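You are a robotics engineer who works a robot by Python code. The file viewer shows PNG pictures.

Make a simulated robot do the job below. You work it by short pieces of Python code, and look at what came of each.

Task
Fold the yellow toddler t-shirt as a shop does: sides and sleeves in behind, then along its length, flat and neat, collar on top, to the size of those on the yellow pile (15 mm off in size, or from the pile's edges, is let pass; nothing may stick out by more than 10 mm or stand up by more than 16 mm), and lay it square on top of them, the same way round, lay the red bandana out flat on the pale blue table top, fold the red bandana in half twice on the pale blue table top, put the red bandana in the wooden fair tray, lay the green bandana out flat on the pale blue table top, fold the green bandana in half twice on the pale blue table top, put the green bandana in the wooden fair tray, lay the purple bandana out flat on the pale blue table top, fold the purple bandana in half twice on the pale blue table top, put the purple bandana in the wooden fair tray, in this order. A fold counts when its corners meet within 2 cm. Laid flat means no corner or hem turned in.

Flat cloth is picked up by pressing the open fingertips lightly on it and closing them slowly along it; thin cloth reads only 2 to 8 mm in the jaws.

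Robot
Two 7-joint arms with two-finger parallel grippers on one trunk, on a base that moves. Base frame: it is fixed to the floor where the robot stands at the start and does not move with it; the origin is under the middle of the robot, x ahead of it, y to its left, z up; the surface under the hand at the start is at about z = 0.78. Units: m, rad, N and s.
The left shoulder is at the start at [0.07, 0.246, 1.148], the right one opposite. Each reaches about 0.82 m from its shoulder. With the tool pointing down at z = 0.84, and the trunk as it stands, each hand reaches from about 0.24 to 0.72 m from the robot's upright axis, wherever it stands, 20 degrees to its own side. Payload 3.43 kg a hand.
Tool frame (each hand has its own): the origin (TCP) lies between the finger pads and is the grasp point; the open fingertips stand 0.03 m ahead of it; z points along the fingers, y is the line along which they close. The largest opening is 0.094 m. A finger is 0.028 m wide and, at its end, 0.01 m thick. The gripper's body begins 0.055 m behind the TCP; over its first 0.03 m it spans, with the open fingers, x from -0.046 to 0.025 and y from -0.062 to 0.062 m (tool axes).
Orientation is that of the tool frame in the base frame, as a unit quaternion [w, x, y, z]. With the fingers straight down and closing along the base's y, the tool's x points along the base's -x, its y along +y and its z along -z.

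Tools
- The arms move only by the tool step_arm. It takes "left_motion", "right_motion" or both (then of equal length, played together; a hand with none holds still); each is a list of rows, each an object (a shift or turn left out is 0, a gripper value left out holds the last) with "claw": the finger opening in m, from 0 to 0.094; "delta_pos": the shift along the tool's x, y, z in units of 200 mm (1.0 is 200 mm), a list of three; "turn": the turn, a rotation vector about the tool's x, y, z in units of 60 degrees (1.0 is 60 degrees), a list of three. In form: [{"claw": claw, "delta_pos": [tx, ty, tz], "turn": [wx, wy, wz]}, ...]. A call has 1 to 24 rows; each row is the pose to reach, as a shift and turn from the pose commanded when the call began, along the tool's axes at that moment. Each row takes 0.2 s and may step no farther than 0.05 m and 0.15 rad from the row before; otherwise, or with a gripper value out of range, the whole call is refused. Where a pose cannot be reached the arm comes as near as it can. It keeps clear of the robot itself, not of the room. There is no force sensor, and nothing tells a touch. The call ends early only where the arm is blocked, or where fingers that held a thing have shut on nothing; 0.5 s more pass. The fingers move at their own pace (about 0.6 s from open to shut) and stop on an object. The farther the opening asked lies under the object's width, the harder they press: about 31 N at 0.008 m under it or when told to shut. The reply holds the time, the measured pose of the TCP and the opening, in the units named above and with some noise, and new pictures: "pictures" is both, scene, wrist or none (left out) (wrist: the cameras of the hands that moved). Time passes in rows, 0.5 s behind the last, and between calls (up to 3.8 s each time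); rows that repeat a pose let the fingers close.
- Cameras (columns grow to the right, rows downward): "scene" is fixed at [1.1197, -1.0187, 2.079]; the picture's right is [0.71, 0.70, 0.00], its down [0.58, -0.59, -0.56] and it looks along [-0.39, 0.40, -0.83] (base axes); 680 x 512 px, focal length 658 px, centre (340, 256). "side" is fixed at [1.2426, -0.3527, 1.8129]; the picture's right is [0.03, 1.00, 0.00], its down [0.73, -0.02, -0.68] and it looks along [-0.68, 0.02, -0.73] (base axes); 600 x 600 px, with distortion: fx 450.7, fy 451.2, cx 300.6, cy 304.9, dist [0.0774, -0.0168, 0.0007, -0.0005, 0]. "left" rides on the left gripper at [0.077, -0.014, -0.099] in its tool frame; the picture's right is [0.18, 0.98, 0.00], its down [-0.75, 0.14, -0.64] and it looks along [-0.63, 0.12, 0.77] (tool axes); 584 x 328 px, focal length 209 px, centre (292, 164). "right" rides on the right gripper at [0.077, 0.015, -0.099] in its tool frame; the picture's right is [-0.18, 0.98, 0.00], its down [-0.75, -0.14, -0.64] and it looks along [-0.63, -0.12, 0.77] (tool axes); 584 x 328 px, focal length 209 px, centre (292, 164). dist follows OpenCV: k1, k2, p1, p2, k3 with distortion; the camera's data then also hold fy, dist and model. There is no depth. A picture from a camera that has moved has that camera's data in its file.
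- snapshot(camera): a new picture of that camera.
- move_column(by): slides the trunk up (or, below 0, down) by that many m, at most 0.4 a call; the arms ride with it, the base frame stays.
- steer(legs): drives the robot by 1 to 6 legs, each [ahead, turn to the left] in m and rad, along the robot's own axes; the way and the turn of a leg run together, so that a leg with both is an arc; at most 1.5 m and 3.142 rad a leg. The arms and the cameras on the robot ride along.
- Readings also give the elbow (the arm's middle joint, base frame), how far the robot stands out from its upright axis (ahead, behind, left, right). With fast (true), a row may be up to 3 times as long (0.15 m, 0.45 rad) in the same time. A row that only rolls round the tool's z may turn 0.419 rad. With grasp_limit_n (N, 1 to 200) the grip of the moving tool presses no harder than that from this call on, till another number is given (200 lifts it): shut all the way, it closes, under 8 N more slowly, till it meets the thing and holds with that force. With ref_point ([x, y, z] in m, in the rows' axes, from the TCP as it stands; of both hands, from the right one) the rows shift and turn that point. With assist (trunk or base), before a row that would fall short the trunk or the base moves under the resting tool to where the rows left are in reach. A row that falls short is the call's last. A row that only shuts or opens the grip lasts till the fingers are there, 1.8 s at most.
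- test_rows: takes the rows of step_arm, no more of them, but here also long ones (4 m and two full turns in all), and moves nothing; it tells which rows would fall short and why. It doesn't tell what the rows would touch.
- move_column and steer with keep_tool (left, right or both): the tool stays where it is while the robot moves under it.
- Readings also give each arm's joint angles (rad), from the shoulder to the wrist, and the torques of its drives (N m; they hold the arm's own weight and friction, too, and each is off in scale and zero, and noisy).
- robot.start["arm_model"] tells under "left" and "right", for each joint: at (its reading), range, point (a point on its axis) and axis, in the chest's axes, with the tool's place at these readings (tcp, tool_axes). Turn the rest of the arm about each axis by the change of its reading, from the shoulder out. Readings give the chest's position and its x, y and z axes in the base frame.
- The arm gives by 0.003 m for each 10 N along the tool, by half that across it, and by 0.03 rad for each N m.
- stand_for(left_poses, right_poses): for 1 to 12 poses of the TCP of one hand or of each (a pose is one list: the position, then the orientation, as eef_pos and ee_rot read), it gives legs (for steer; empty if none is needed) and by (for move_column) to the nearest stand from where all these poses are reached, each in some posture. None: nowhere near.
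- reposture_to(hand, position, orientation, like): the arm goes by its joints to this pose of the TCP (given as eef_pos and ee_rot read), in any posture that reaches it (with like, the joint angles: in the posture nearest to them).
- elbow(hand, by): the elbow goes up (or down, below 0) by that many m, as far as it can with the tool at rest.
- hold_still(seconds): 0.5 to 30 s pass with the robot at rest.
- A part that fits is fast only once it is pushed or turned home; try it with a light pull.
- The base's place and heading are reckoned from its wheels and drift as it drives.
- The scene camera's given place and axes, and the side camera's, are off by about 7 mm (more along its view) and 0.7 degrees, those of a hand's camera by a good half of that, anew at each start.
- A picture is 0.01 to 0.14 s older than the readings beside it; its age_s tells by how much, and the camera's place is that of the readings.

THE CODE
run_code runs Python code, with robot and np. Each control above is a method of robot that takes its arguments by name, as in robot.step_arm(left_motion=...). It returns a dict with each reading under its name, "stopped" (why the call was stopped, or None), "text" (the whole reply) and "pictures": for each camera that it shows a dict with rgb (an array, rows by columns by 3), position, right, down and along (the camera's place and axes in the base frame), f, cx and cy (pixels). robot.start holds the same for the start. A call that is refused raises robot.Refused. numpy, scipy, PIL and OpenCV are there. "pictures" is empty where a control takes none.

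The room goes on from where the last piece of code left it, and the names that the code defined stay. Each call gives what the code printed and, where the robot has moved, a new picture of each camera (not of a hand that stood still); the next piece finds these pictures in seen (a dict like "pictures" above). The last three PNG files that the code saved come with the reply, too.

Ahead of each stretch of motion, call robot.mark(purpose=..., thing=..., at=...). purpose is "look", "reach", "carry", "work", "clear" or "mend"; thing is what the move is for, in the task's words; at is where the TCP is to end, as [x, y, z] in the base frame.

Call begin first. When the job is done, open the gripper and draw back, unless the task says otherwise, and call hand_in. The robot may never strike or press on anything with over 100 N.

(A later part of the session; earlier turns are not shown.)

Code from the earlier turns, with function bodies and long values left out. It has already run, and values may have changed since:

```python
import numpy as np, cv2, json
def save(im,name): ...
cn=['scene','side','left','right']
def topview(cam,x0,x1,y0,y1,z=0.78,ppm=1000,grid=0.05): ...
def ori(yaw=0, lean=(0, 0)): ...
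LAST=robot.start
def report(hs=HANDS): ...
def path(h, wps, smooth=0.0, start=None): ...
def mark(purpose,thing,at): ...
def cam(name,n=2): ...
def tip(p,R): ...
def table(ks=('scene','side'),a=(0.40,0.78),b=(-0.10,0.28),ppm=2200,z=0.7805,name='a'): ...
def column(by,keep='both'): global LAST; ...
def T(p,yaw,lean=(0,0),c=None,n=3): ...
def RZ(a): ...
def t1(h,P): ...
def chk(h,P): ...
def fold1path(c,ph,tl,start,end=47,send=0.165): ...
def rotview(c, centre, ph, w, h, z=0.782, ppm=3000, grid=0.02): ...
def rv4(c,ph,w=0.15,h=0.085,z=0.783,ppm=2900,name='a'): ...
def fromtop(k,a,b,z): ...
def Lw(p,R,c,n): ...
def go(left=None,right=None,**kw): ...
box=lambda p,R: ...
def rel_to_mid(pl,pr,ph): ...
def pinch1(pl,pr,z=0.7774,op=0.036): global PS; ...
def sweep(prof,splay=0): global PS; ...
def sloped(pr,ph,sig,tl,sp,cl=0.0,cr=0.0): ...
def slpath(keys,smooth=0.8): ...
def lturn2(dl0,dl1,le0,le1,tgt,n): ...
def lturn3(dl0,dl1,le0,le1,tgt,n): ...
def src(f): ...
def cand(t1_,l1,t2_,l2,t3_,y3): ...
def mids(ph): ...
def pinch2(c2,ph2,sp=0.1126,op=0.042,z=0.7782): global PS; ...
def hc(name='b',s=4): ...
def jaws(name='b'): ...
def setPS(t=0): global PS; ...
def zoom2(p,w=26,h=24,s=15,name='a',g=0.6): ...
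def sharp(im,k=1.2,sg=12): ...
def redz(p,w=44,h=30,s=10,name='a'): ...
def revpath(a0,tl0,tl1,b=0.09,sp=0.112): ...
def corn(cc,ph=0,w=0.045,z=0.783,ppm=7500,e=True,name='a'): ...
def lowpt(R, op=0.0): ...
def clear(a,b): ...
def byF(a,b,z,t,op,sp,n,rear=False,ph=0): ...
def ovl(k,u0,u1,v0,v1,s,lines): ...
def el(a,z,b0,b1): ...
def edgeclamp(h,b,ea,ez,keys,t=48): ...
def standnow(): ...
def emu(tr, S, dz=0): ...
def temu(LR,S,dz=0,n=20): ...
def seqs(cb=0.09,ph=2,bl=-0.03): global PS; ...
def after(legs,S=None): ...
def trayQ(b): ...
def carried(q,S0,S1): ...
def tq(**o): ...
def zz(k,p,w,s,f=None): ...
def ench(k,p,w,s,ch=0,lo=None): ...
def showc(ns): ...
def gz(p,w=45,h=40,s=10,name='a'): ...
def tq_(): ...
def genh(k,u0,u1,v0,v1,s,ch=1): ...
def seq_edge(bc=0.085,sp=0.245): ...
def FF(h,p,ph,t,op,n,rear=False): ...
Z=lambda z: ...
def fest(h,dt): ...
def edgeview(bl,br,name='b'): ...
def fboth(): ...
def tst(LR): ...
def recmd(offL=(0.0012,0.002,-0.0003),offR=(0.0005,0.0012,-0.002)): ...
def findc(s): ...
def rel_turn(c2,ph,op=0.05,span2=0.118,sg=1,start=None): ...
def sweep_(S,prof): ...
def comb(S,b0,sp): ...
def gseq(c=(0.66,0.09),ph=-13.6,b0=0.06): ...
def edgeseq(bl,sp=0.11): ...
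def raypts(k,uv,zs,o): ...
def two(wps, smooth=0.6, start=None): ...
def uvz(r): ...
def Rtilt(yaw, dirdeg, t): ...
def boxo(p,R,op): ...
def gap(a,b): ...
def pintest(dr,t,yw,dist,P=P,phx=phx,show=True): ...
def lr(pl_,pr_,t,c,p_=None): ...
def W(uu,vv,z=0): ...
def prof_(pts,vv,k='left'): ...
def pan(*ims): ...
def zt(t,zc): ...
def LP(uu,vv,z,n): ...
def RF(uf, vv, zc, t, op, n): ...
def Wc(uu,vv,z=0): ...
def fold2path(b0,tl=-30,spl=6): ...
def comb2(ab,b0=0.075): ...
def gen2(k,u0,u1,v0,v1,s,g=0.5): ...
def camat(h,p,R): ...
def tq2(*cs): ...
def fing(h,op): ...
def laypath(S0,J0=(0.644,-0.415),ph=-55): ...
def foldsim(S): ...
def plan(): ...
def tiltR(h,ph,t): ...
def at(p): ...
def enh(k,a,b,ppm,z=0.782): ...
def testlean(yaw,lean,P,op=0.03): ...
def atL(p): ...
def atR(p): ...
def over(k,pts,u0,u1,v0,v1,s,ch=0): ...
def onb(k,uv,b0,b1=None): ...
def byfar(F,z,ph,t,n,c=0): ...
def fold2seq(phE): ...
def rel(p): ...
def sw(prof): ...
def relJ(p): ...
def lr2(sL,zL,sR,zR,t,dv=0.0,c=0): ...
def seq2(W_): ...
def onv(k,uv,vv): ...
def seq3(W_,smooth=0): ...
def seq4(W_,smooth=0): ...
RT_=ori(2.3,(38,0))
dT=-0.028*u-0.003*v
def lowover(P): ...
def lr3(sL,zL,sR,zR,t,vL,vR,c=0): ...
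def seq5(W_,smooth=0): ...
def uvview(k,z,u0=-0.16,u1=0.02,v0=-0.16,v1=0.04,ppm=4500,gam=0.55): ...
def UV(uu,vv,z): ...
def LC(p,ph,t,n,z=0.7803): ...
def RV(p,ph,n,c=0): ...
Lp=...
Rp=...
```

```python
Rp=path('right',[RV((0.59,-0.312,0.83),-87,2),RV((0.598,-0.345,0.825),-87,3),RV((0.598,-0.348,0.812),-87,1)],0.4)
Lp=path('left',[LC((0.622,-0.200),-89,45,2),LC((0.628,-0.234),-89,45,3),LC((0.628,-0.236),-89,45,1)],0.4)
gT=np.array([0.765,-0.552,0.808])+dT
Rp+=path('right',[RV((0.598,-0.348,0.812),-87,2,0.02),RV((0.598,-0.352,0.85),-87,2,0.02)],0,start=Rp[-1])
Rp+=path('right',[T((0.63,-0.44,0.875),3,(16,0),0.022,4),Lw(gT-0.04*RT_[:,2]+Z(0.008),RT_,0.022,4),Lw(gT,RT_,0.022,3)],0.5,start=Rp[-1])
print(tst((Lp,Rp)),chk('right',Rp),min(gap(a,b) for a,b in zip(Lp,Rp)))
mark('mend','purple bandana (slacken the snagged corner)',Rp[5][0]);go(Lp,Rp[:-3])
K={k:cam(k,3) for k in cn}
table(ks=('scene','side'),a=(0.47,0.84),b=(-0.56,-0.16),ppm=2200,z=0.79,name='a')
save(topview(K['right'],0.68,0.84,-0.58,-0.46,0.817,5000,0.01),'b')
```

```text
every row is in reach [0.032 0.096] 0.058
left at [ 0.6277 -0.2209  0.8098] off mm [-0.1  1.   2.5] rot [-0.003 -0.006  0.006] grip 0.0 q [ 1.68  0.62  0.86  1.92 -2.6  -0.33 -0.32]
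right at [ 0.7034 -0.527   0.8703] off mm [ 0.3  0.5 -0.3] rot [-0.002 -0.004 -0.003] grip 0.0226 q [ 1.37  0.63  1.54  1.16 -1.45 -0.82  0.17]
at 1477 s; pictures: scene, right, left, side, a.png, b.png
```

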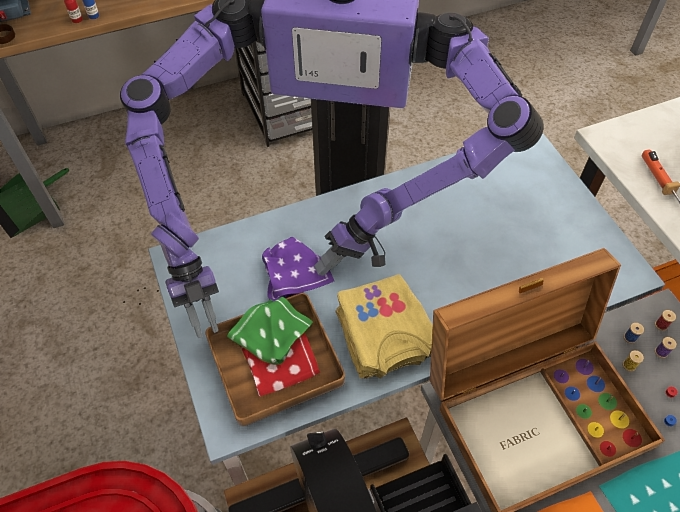

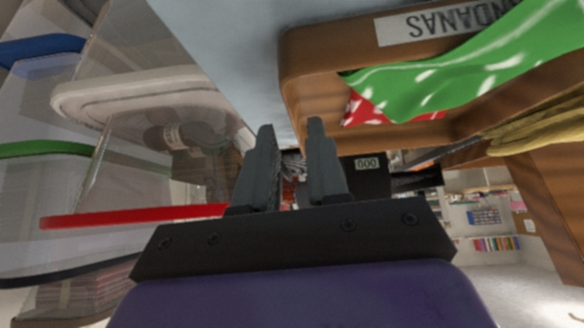

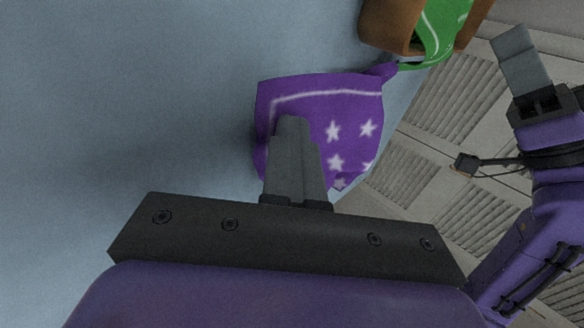

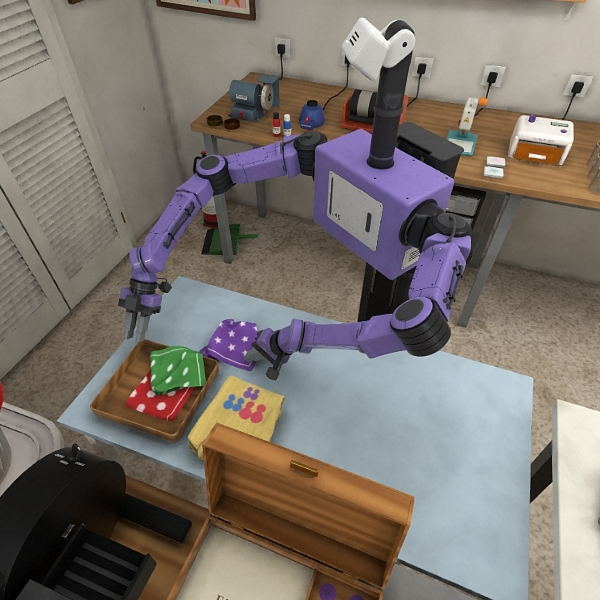

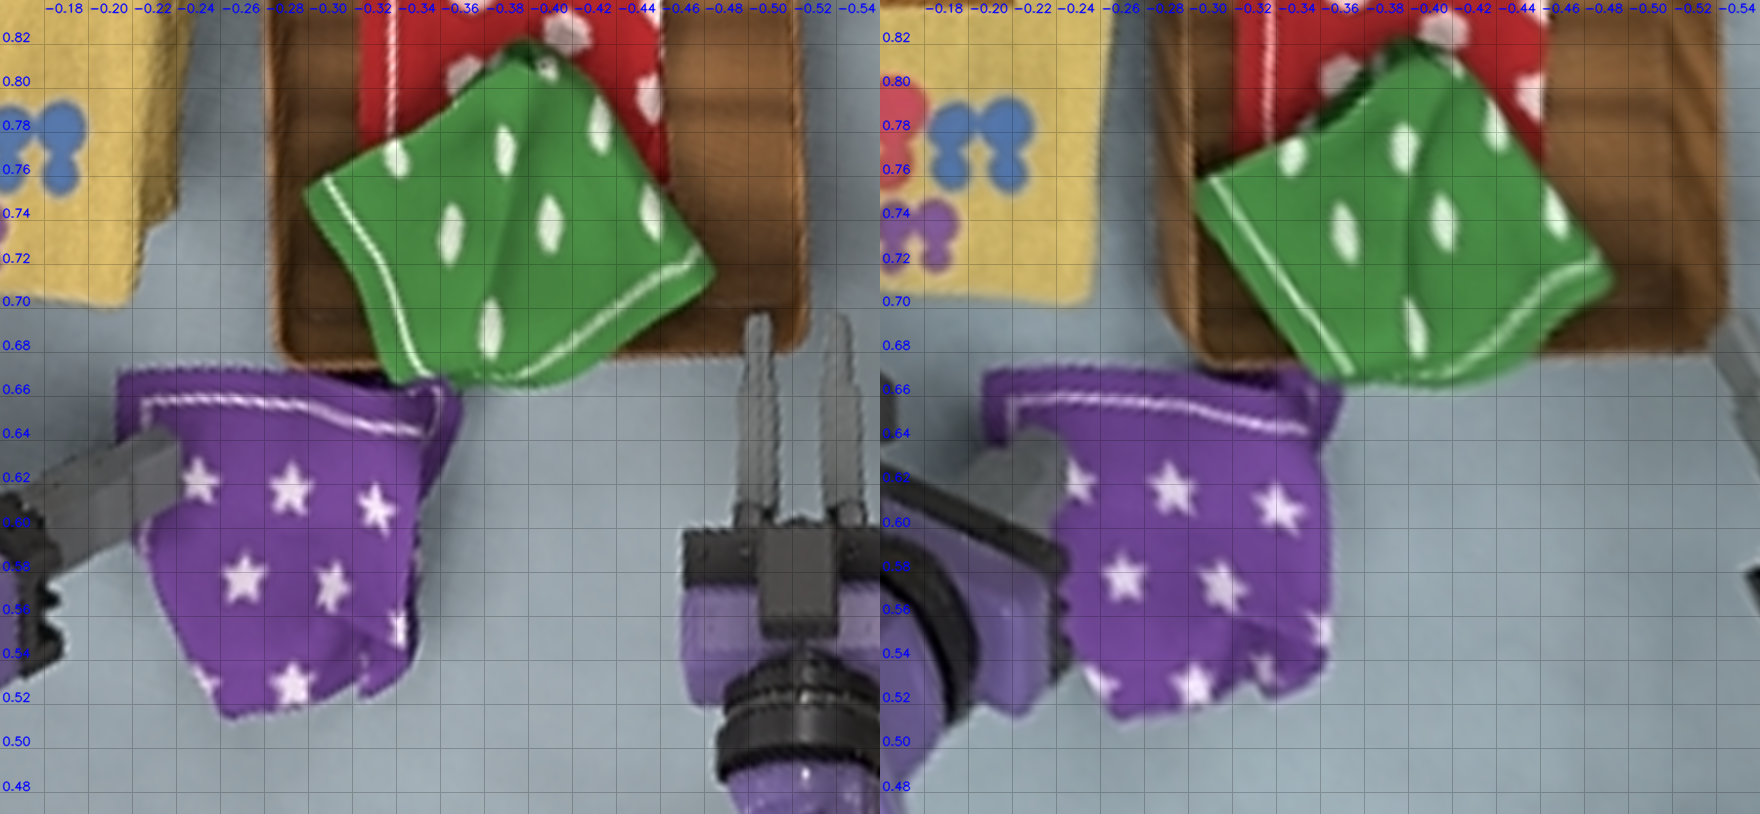

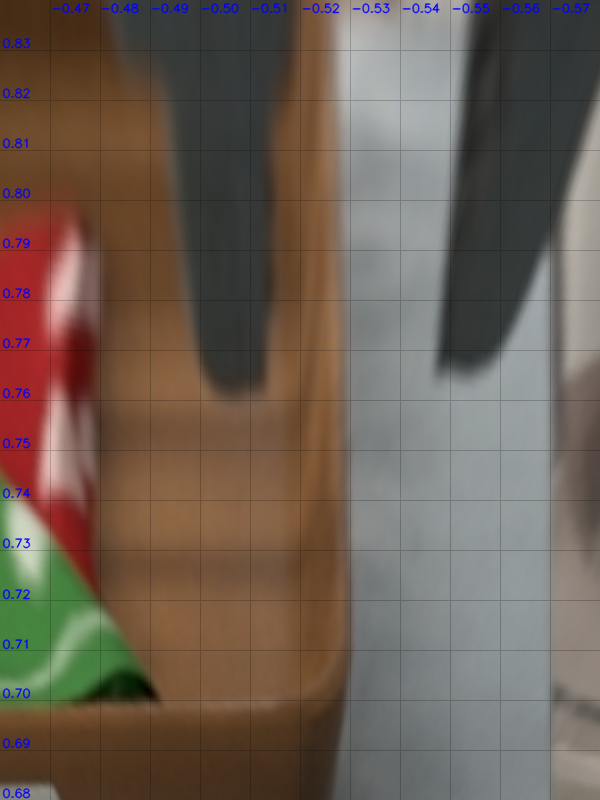

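```python
gT=np.array([0.748,-0.5275,0.808]);d2=np.array([0.012,-0.030,0])
Rp=path('right',[Lw(gT,RT_,0.022,3),Lw(gT,RT_,0.0,3),Lw(gT,RT_,0.0,1),Lw(gT+d2,RT_,0.0,5),Lw(gT+d2,RT_,0.0,1),Lw(gT+d2,RT_,0.022,3),Lw(gT+d2-0.04*RT_[:,2]+Z(0.012),RT_,0.022,3)],0)
Lp=path('left',[(None,None,None,7),LC((0.634,-0.262),-89,45,5),(None,None,None,1),LC((0.634,-0.255),-89,43,2,0.80),Lw(np.array([0.655,-0.245,0.835]),tiltR('left',-89,22),0.03,4)],0)
print(tst((Lp,Rp)))
mark('work','wooden fair tray',Rp[11][0]);go(Lp,Rp)
K={k:cam(k,3) for k in cn}
table(ks=('scene','side','left'),a=(0.47,0.76),b=(-0.45,-0.18),ppm=2300,z=0.783,name='a')
```

```text
every row is in reach
left at [ 0.6548 -0.2329  0.8648] off mm [0.  0.9 2. ] rot [-0.    -0.004  0.006] grip 0.0296 q [ 2.34 -0.26  0.24  1.76 -2.45  0.38  0.1 ]
right at [ 0.7166 -0.5576  0.8749] off mm [-0.3 -0.1 -0.3] rot [ 0.001 -0.001 -0.001] grip 0.0215 q [ 1.36  0.56  1.6   0.97 -1.33 -0.86 -0.  ]
at 1484 s; pictures: scene, right, left, side, a.png
```

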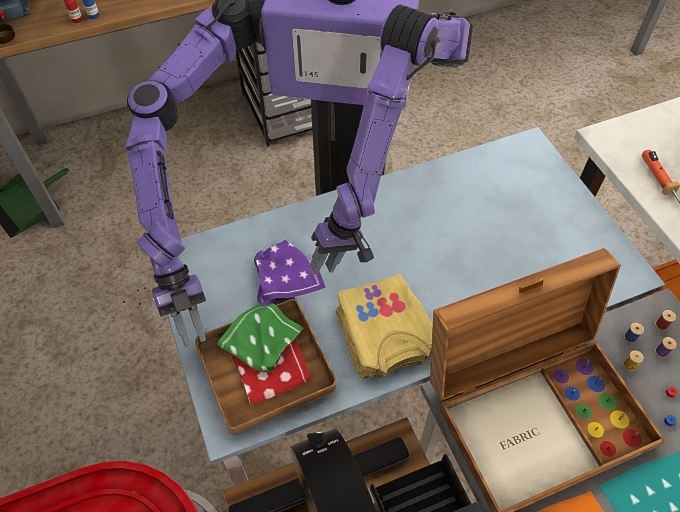

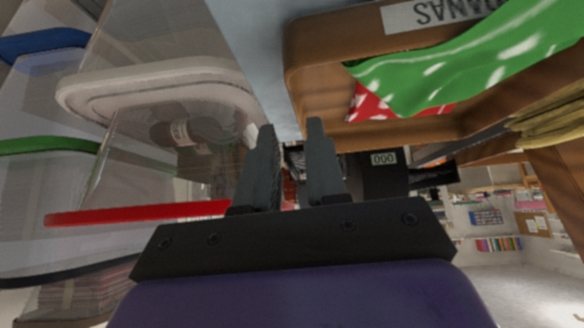

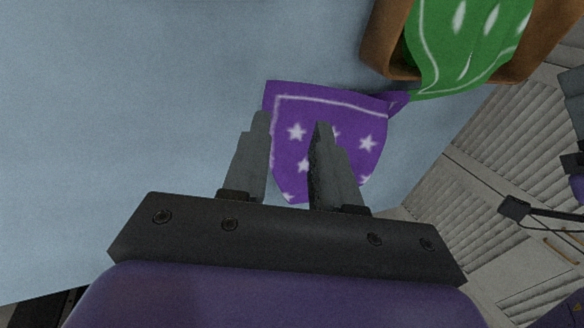

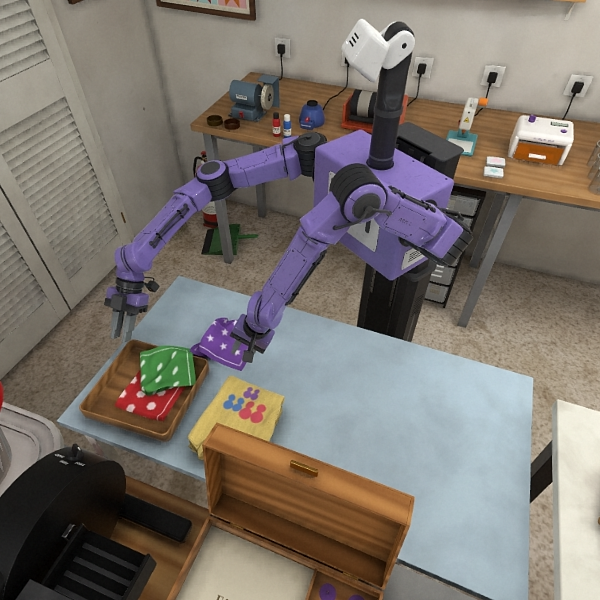

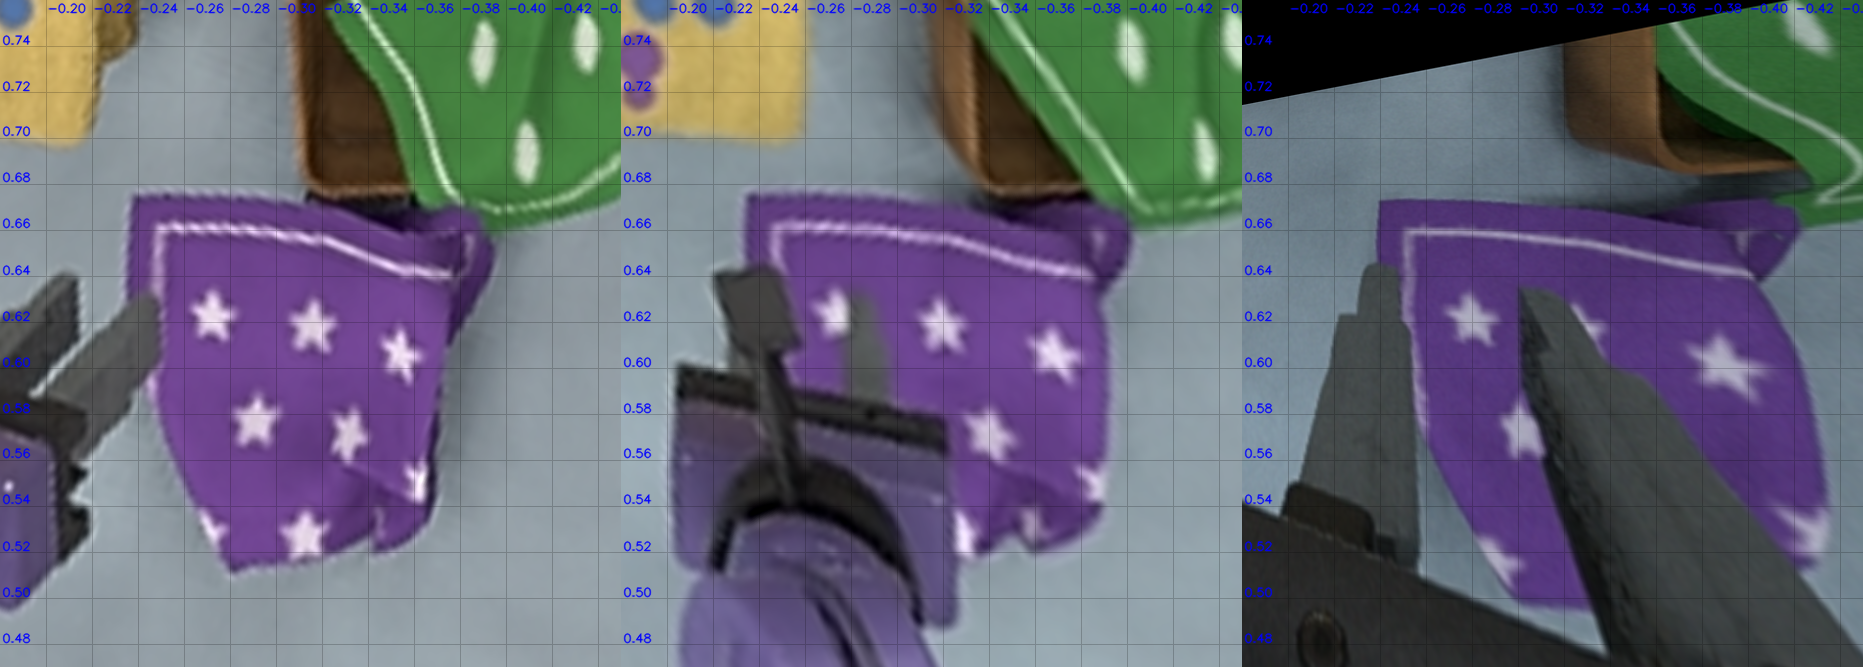

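```python
Rl=tiltR('left',-90,0);pc=np.array([0.667,-0.267,0])
Lp=path('left',[Lw(pc+Z(0.80),Rl,0.04,4),Lw(pc+Z(0.7772),Rl,0.04,3),(None,None,None,1),Lw(pc+Z(0.7772),Rl,0.0,9)],0)
Rp=path('right',[T((0.62,-0.545,0.885),15,(24,0),0.01,5),T((0.52,-0.52,0.88),35,(8,10),0.0,6)],0.5)
print(tst((Lp,Rp)),chk('left',Lp))
mark('reach','purple bandana (free far corner)',Lp[-1][0]);go(Lp,Rp)
K={k:cam(k,3) for k in cn}
save(pan(gen2('left',190,420,40,200,5,0.6),genh('scene',255,335,245,315,10,0)),'a')
```

```text
left hand would fall short: row 2, 3, 4, 5, 6, 7, 8, 9, 10, 11, 12, 13, 14, 15, 16, 17 (row 2: the arm would meet the robot's body; short by 0.012 m and 0.105 rad; another posture of the arm reaches the last pose; with assist the robot looks for a place from which the rows are in reach) [0.012 0.096]
Traceback (most recent call last):
  File "code680", line 6, in <module>
    mark('reach','purple bandana (free far corner)',Lp[-1][0]);go(Lp,Rp)
                                                               ~~^^^^^^^
  File "code257", line 7, in go
    return _go0(left,right,**kw)
  File "code64", line 12, in go
    if 'every row is in reach' not in r['text']: raise RuntimeError(r['text'])
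                                                 ^^^^^^^^^^^^^^^^^^^^^^^^^^^^^
RuntimeError: left hand would fall short: row 2, 3, 4, 5, 6, 7, 8, 9, 10, 11, 12, 13, 14, 15, 16, 17 (row 2: the arm would meet the robot's body; short by 0.012 m and 0.105 rad; another posture of the arm reaches the last pose; with assist the robot looks for a place from which the rows are in reach)
at 1484 s; pictures: scene, side
```

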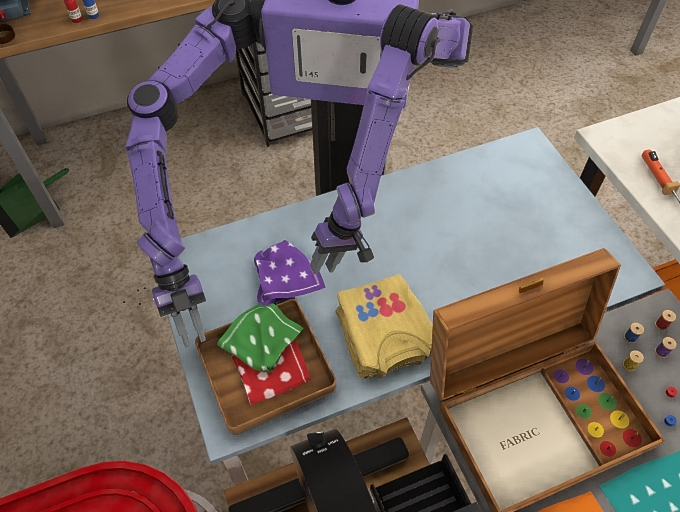

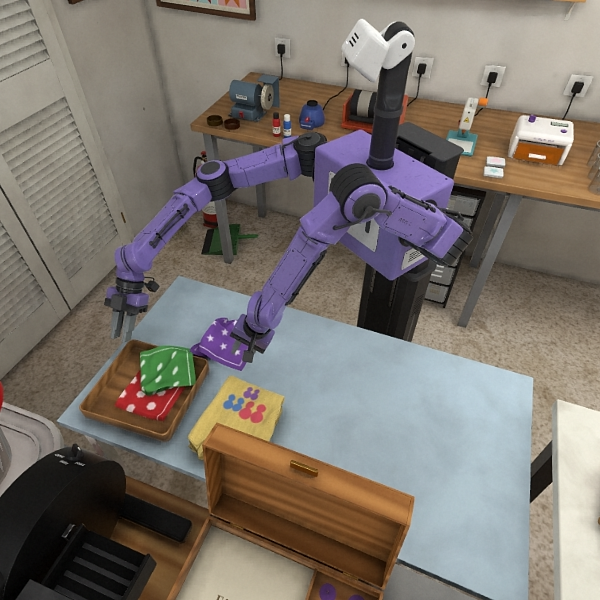

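```python
print(src(column));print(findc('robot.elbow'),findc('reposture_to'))
print({k:np.round(LAST[k],3) for k in LAST if 'elbow' in k})
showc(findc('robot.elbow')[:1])
for yaw,lean in [(-180,(0,-10)),(-170,(0,0)),(-160,(0,0)),(-180,(10,0)),(-180,(15,0))]:
    R=ori(yaw,lean);P=path('left',[Lw(pc+Z(0.80),R,0.04,4),Lw(pc+Z(0.7772),R,0.04,3)],0);print(yaw,lean,t1('left',P)[:150])
```

```text
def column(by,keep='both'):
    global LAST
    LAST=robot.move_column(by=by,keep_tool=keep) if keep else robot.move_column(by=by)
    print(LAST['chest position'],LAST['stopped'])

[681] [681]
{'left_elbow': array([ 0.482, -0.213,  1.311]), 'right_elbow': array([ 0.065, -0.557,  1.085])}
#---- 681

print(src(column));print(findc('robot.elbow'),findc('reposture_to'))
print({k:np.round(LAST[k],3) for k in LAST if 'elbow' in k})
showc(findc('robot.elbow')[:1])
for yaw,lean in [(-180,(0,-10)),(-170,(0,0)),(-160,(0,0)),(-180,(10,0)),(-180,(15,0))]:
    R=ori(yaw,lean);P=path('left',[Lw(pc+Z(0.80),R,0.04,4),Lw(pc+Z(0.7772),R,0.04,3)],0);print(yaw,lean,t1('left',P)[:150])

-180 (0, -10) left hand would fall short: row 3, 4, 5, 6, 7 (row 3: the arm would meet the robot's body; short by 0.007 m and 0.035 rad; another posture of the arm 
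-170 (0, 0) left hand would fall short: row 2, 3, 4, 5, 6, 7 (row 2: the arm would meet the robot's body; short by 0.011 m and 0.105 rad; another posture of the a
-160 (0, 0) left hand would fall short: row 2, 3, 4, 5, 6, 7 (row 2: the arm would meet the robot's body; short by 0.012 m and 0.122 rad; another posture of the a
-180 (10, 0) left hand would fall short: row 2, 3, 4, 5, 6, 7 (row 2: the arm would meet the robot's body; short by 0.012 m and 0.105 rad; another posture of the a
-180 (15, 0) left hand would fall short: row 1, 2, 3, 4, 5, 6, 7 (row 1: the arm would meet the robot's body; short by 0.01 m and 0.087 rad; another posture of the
at 1484 s; pictures: scene, side
```

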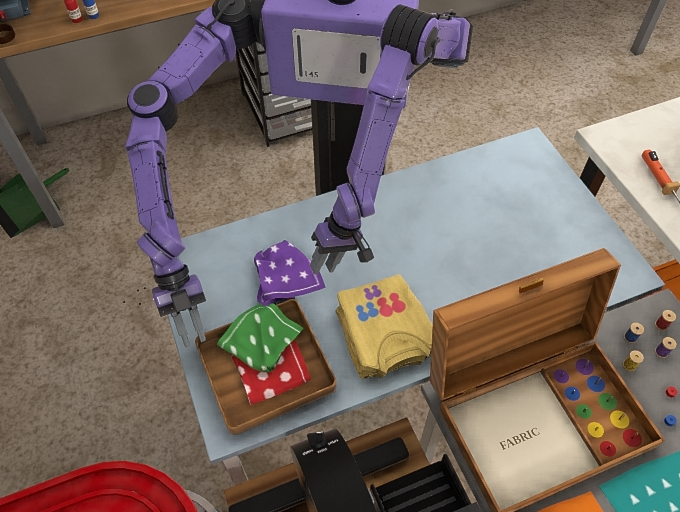

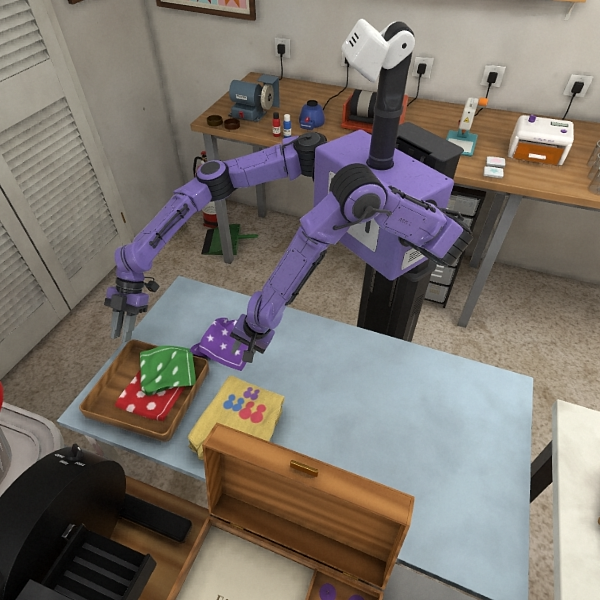

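```python
mark('reach','purple bandana (free far corner)',tip(pc+Z(0.7772),Rl))
LAST=robot.elbow(hand='left',by=-0.07);print(LAST['stopped'],np.round(LAST['left_elbow'],3));report()
Lp=path('left',[Lw(pc+Z(0.80),Rl,0.04,4),Lw(pc+Z(0.7772),Rl,0.04,3),(None,None,None,1),Lw(pc+Z(0.7772),Rl,0.0,9)],0)
Lq=path('left',[Lw(np.array([0.64,-0.30,0.90]),tiltR('left',-88,25),0,5),Lw(np.array([0.61,-0.35,1.04]),tiltR('left',-80,60),0,6)],0.5,start=Lp[-1])
print(t1('left',Lp+Lq))
```

```text
None [ 0.482 -0.213  1.311]
left at [ 0.655  -0.2327  0.8647] off mm [0.2 1.1 1.9] rot [-0.001 -0.002  0.006] grip 0.0296 q [ 2.34 -0.26  0.24  1.76 -2.45  0.38  0.1 ]
right at [ 0.7168 -0.5574  0.8749] off mm [-0.1  0.1 -0.3] rot [ 0.001 -0.001 -0.001] grip 0.0215 q [ 1.36  0.56  1.6   0.97 -1.33 -0.86 -0.  ]
left hand would fall short: row 2, 3, 4, 5, 6, 7, 8, 9, 10, 11, 12, 13, 14, 15, 16, 17, 18, 19 (row 2: the arm would meet the robot's body; short by 0.012 m and 0.105 rad; another posture of the arm reaches the last pose; with assist the robot looks for a place from which the rows are in reach)
at 1484 s; pictures: scene, side
```

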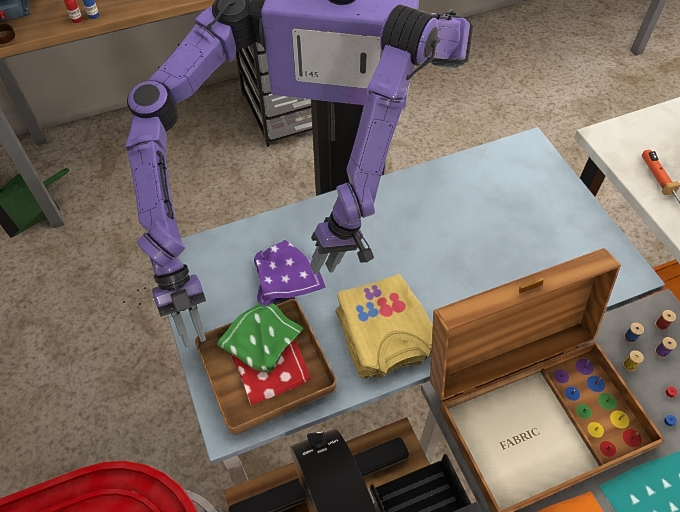

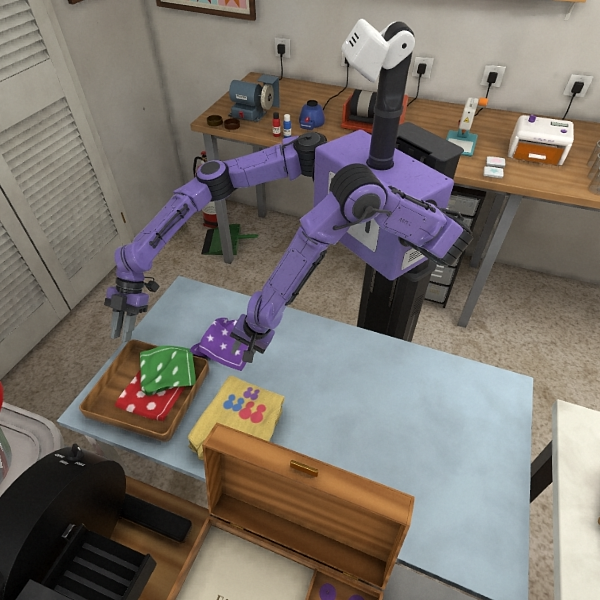

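```python
def tryv(via,end):
    P=path('left',via+end,0.3);return t1('left',P)[:120],P
end=[Lw(pc+Z(0.81),Rl,0.04,7),Lw(pc+Z(0.7772),Rl,0.04,3)]
for nm,via in dict(a=[T((0.64,-0.22,0.86),-150,(0,-35),0.03,5)],b=[T((0.62,-0.20,0.86),-180,(0,-45),0.03,4)],c=[T((0.66,-0.20,0.87),-180,(-20,-20),0.03,4)],d=[T((0.66,-0.2,0.87),-180,(20,-30),0.03,4)],e=[T((0.62,-0.12,0.87),-150,(0,0),0.03,6)],f=[T((0.66,-0.2,0.87),-200,(0,-30),0.03,4)],g=[T((0.62,-0.15,0.87),-120,(0,-20),0.03,8)]).items():
    print(nm,tryv(via,end)[0])
print(robot.start['arm_model']['left'].keys() if isinstance(robot.start['arm_model']['left'],dict) else 'list')
print([j['range'] for j in robot.start['arm_model']['left']['joints']] if 'joints' in robot.start['arm_model']['left'] else robot.start['arm_model']['left'])
```

```text
a left hand would fall short: row 10, 11, 12, 13, 14, 15 (row 10: the arm would meet the robot's body; short by 0.011 m an
b left hand would fall short: row 9, 10, 11, 12, 13, 14 (row 9: the arm would meet the robot's body; short by 0.014 m and 
c left hand would fall short: row 8, 9, 10, 11, 12, 13, 14 (row 8: the arm would meet the robot's body; short by 0.011 m a
d every row is in reach
e left hand would fall short: row 3, 4, 5, 6, 7, 8, 9, 10, 11, 12, 13, 14, 15, 16 (row 3: the arm would meet the robot's b
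f left hand would fall short: row 8, 9, 10, 11, 12, 13, 14 (row 8: the arm would meet the robot's body; short by 0.014 m a
g left hand would fall short: row 12, 13, 14, 15, 16, 17, 18 (row 12: the arm would meet the robot's body; short by 0.018 
dict_keys(['at', 'range', 'point', 'axis', 'slides', 'tcp', 'tool_axes'])
{'at': [2.44014, -0.12619, 0.88, 1.26536, 0.00559, -1.59017, 1.38125], 'range': [[-1.15192, 2.96706], [-0.40143, 2.56563], [-2.56563, 2.56563], [0.03491, 2.51327], [-2.86234, 2.86234], [-2.86234, 2.86234], [-3.00197, 3.00197]], 'point': [[0.0699, 0.1773, 0.0], [0.0699, 0.2465, 0.0], [0.1255, 0.2356, 0.0659], [0.2678, 0.1875, 0.2051], [0.3461, 0.1086, 0.2057], [0.4818, -0.0659, 0.1523], [0.4819, -0.0659, 0.0973]], 'axis': [[0.0, -1.0, 0.0002], [-0.7639, 0.0001, 0.6453], [-0.6402, 0.1257, -0.7579], [0.6405, 0.632, -0.4362], [-0.597, 0.7671, 0.2347], [-0.8509, -0.163, 0.4994], [-0.001, 0.0003, 1.0]], 'slides': [False, False, False, False, False, False, False], 'tcp': [0.482, -0.0659, -0.0377], 'tool_axes': [[-1.0, -0.0001, -0.001], [-0.0001, 1.0, -0.0003], [0.001, -0.0003, -1.0]]}
at 1484 s; pictures: scene, side
```

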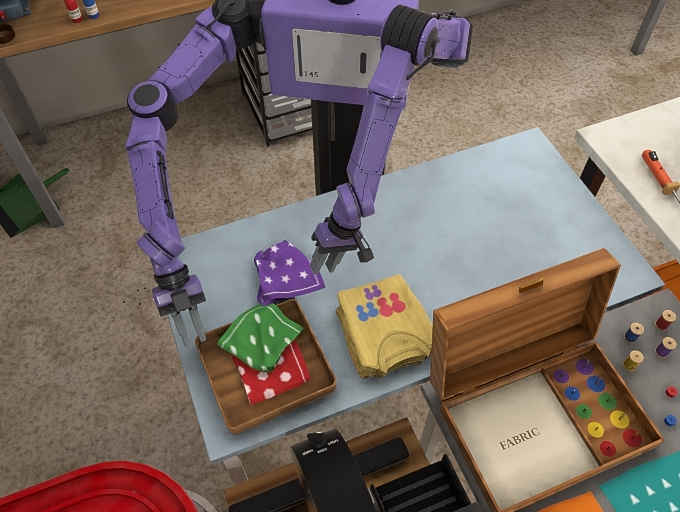

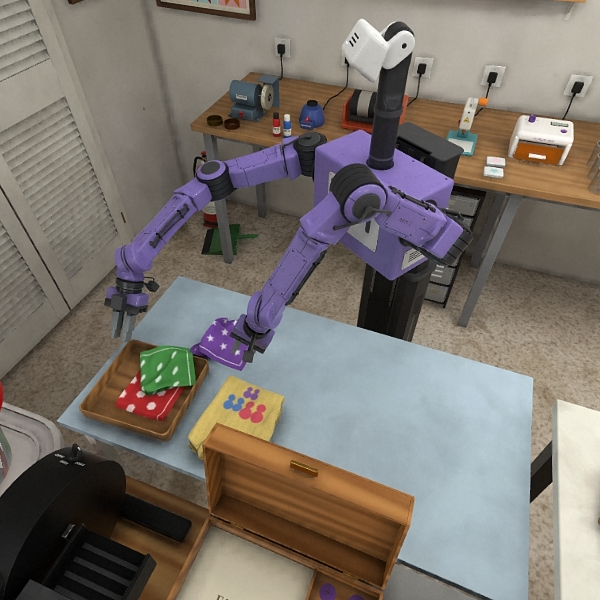

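```python
ok=None
for via in ([T((0.662,-0.235,0.845),-180,(16,-24),0.035,3)],[T((0.66,-0.225,0.85),-180,(20,-28),0.035,3)],[T((0.66,-0.2,0.87),-180,(20,-30),0.03,4)]):
    Lp=path('left',via+[Lw(pc+Z(0.805),Rl,0.04,6)],0.3)
    Lp+=path('left',[Lw(pc+Z(0.7772),Rl,0.04,3),(None,None,None,1)],0,start=Lp[-1])
    Lq=path('left',[Lw(np.array([0.64,-0.30,0.90]),tiltR('left',-88,25),0,5),Lw(np.array([0.61,-0.35,1.04]),tiltR('left',-80,60),0,6)],0.5,start=Lp[-1])
    r=t1('left',Lp+Lq);print(r[:100],chk('left',Lp))
    if 'every' in r: ok=1;break
if ok:
    Lp+=path('left',[Lw(pc+Z(0.7772),Rl,0.0,9)],0,start=Lp[-1])
    Rp=path('right',[T((0.62,-0.545,0.885),15,(24,0),0.01,5),T((0.52,-0.52,0.88),35,(8,10),0.0,6)],0.5)
    go(Lp,Rp)
    K={k:cam(k,3) for k in cn}
    save(pan(gen2('left',190,420,40,200,5,0.6),genh('scene',255,335,245,315,10,0)),'a')
```

```text
every row is in reach [0.01  0.092]
left at [ 0.6673 -0.266   0.8112] off mm [0.3 1.  4. ] rot [-0.001 -0.004  0.006] grip 0.002 q [ 1.82 -0.02  0.72  1.23 -0.64 -1.08 -1.39]
right at [ 0.5159 -0.5252  0.9094] off mm [ 0.1 -0.   0.1] rot [ 0.005 -0.001 -0.005] grip 0.0 q [ 1.51  1.02  1.52  1.57 -0.95 -1.59 -0.16]
at 1491 s; pictures: scene, right, left, side, a.png
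```

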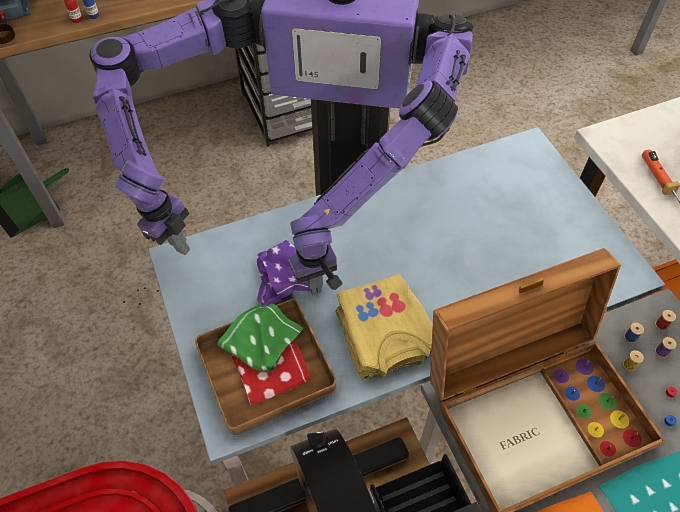

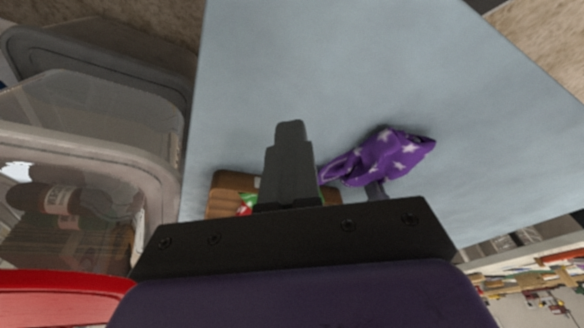

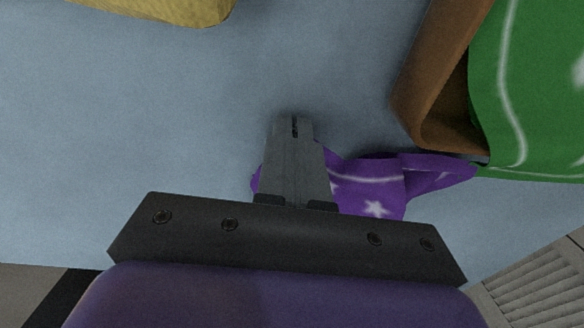

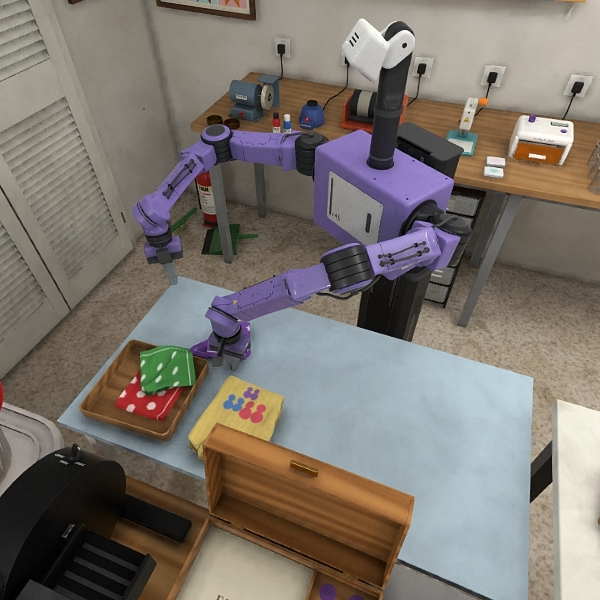

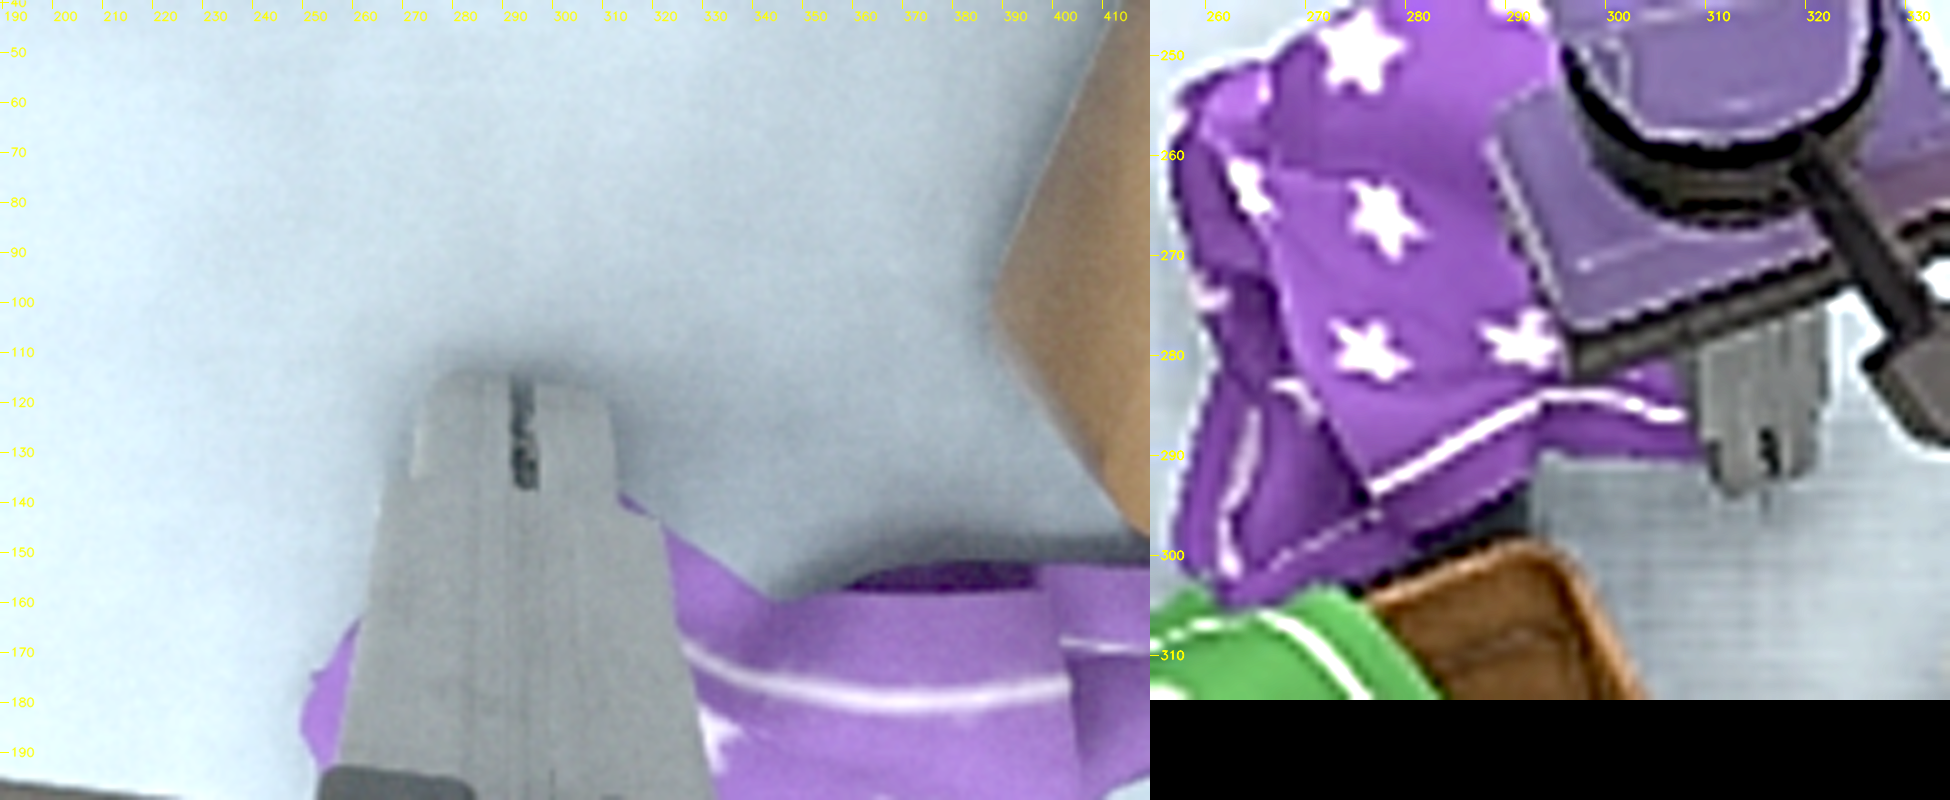

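```python
Lq=path('left',[Lw(np.array([0.655,-0.275,0.82]),tiltR('left',-90,6),0,2),Lw(np.array([0.63,-0.30,0.91]),tiltR('left',-88,28),0,4),Lw(np.array([0.61,-0.35,1.035]),tiltR('left',-80,60),0,6)],0.5)
mark('mend','purple bandana (let its folds fall open)',Lq[-1][0]);go(Lq)
K={k:cam(k,3) for k in cn}
save(pan(genh('side',150,260,250,375,8,0),genh('scene',190,320,190,320,7,0)),'a')
save(pan(gen2('right',250,584,20,260,3,0.6),gen2('left',0,330,0,240,3,0.6)),'b')
```

```text
left at [ 0.6055 -0.3239  1.0512] off mm [-0.   0.5  1.2] rot [-0.001 -0.005  0.006] grip 0.002 q [ 2.72 -0.2   0.47  1.99 -0.85  0.5  -1.22]
at 1496 s; pictures: scene, left, side, a.png, b.png
```

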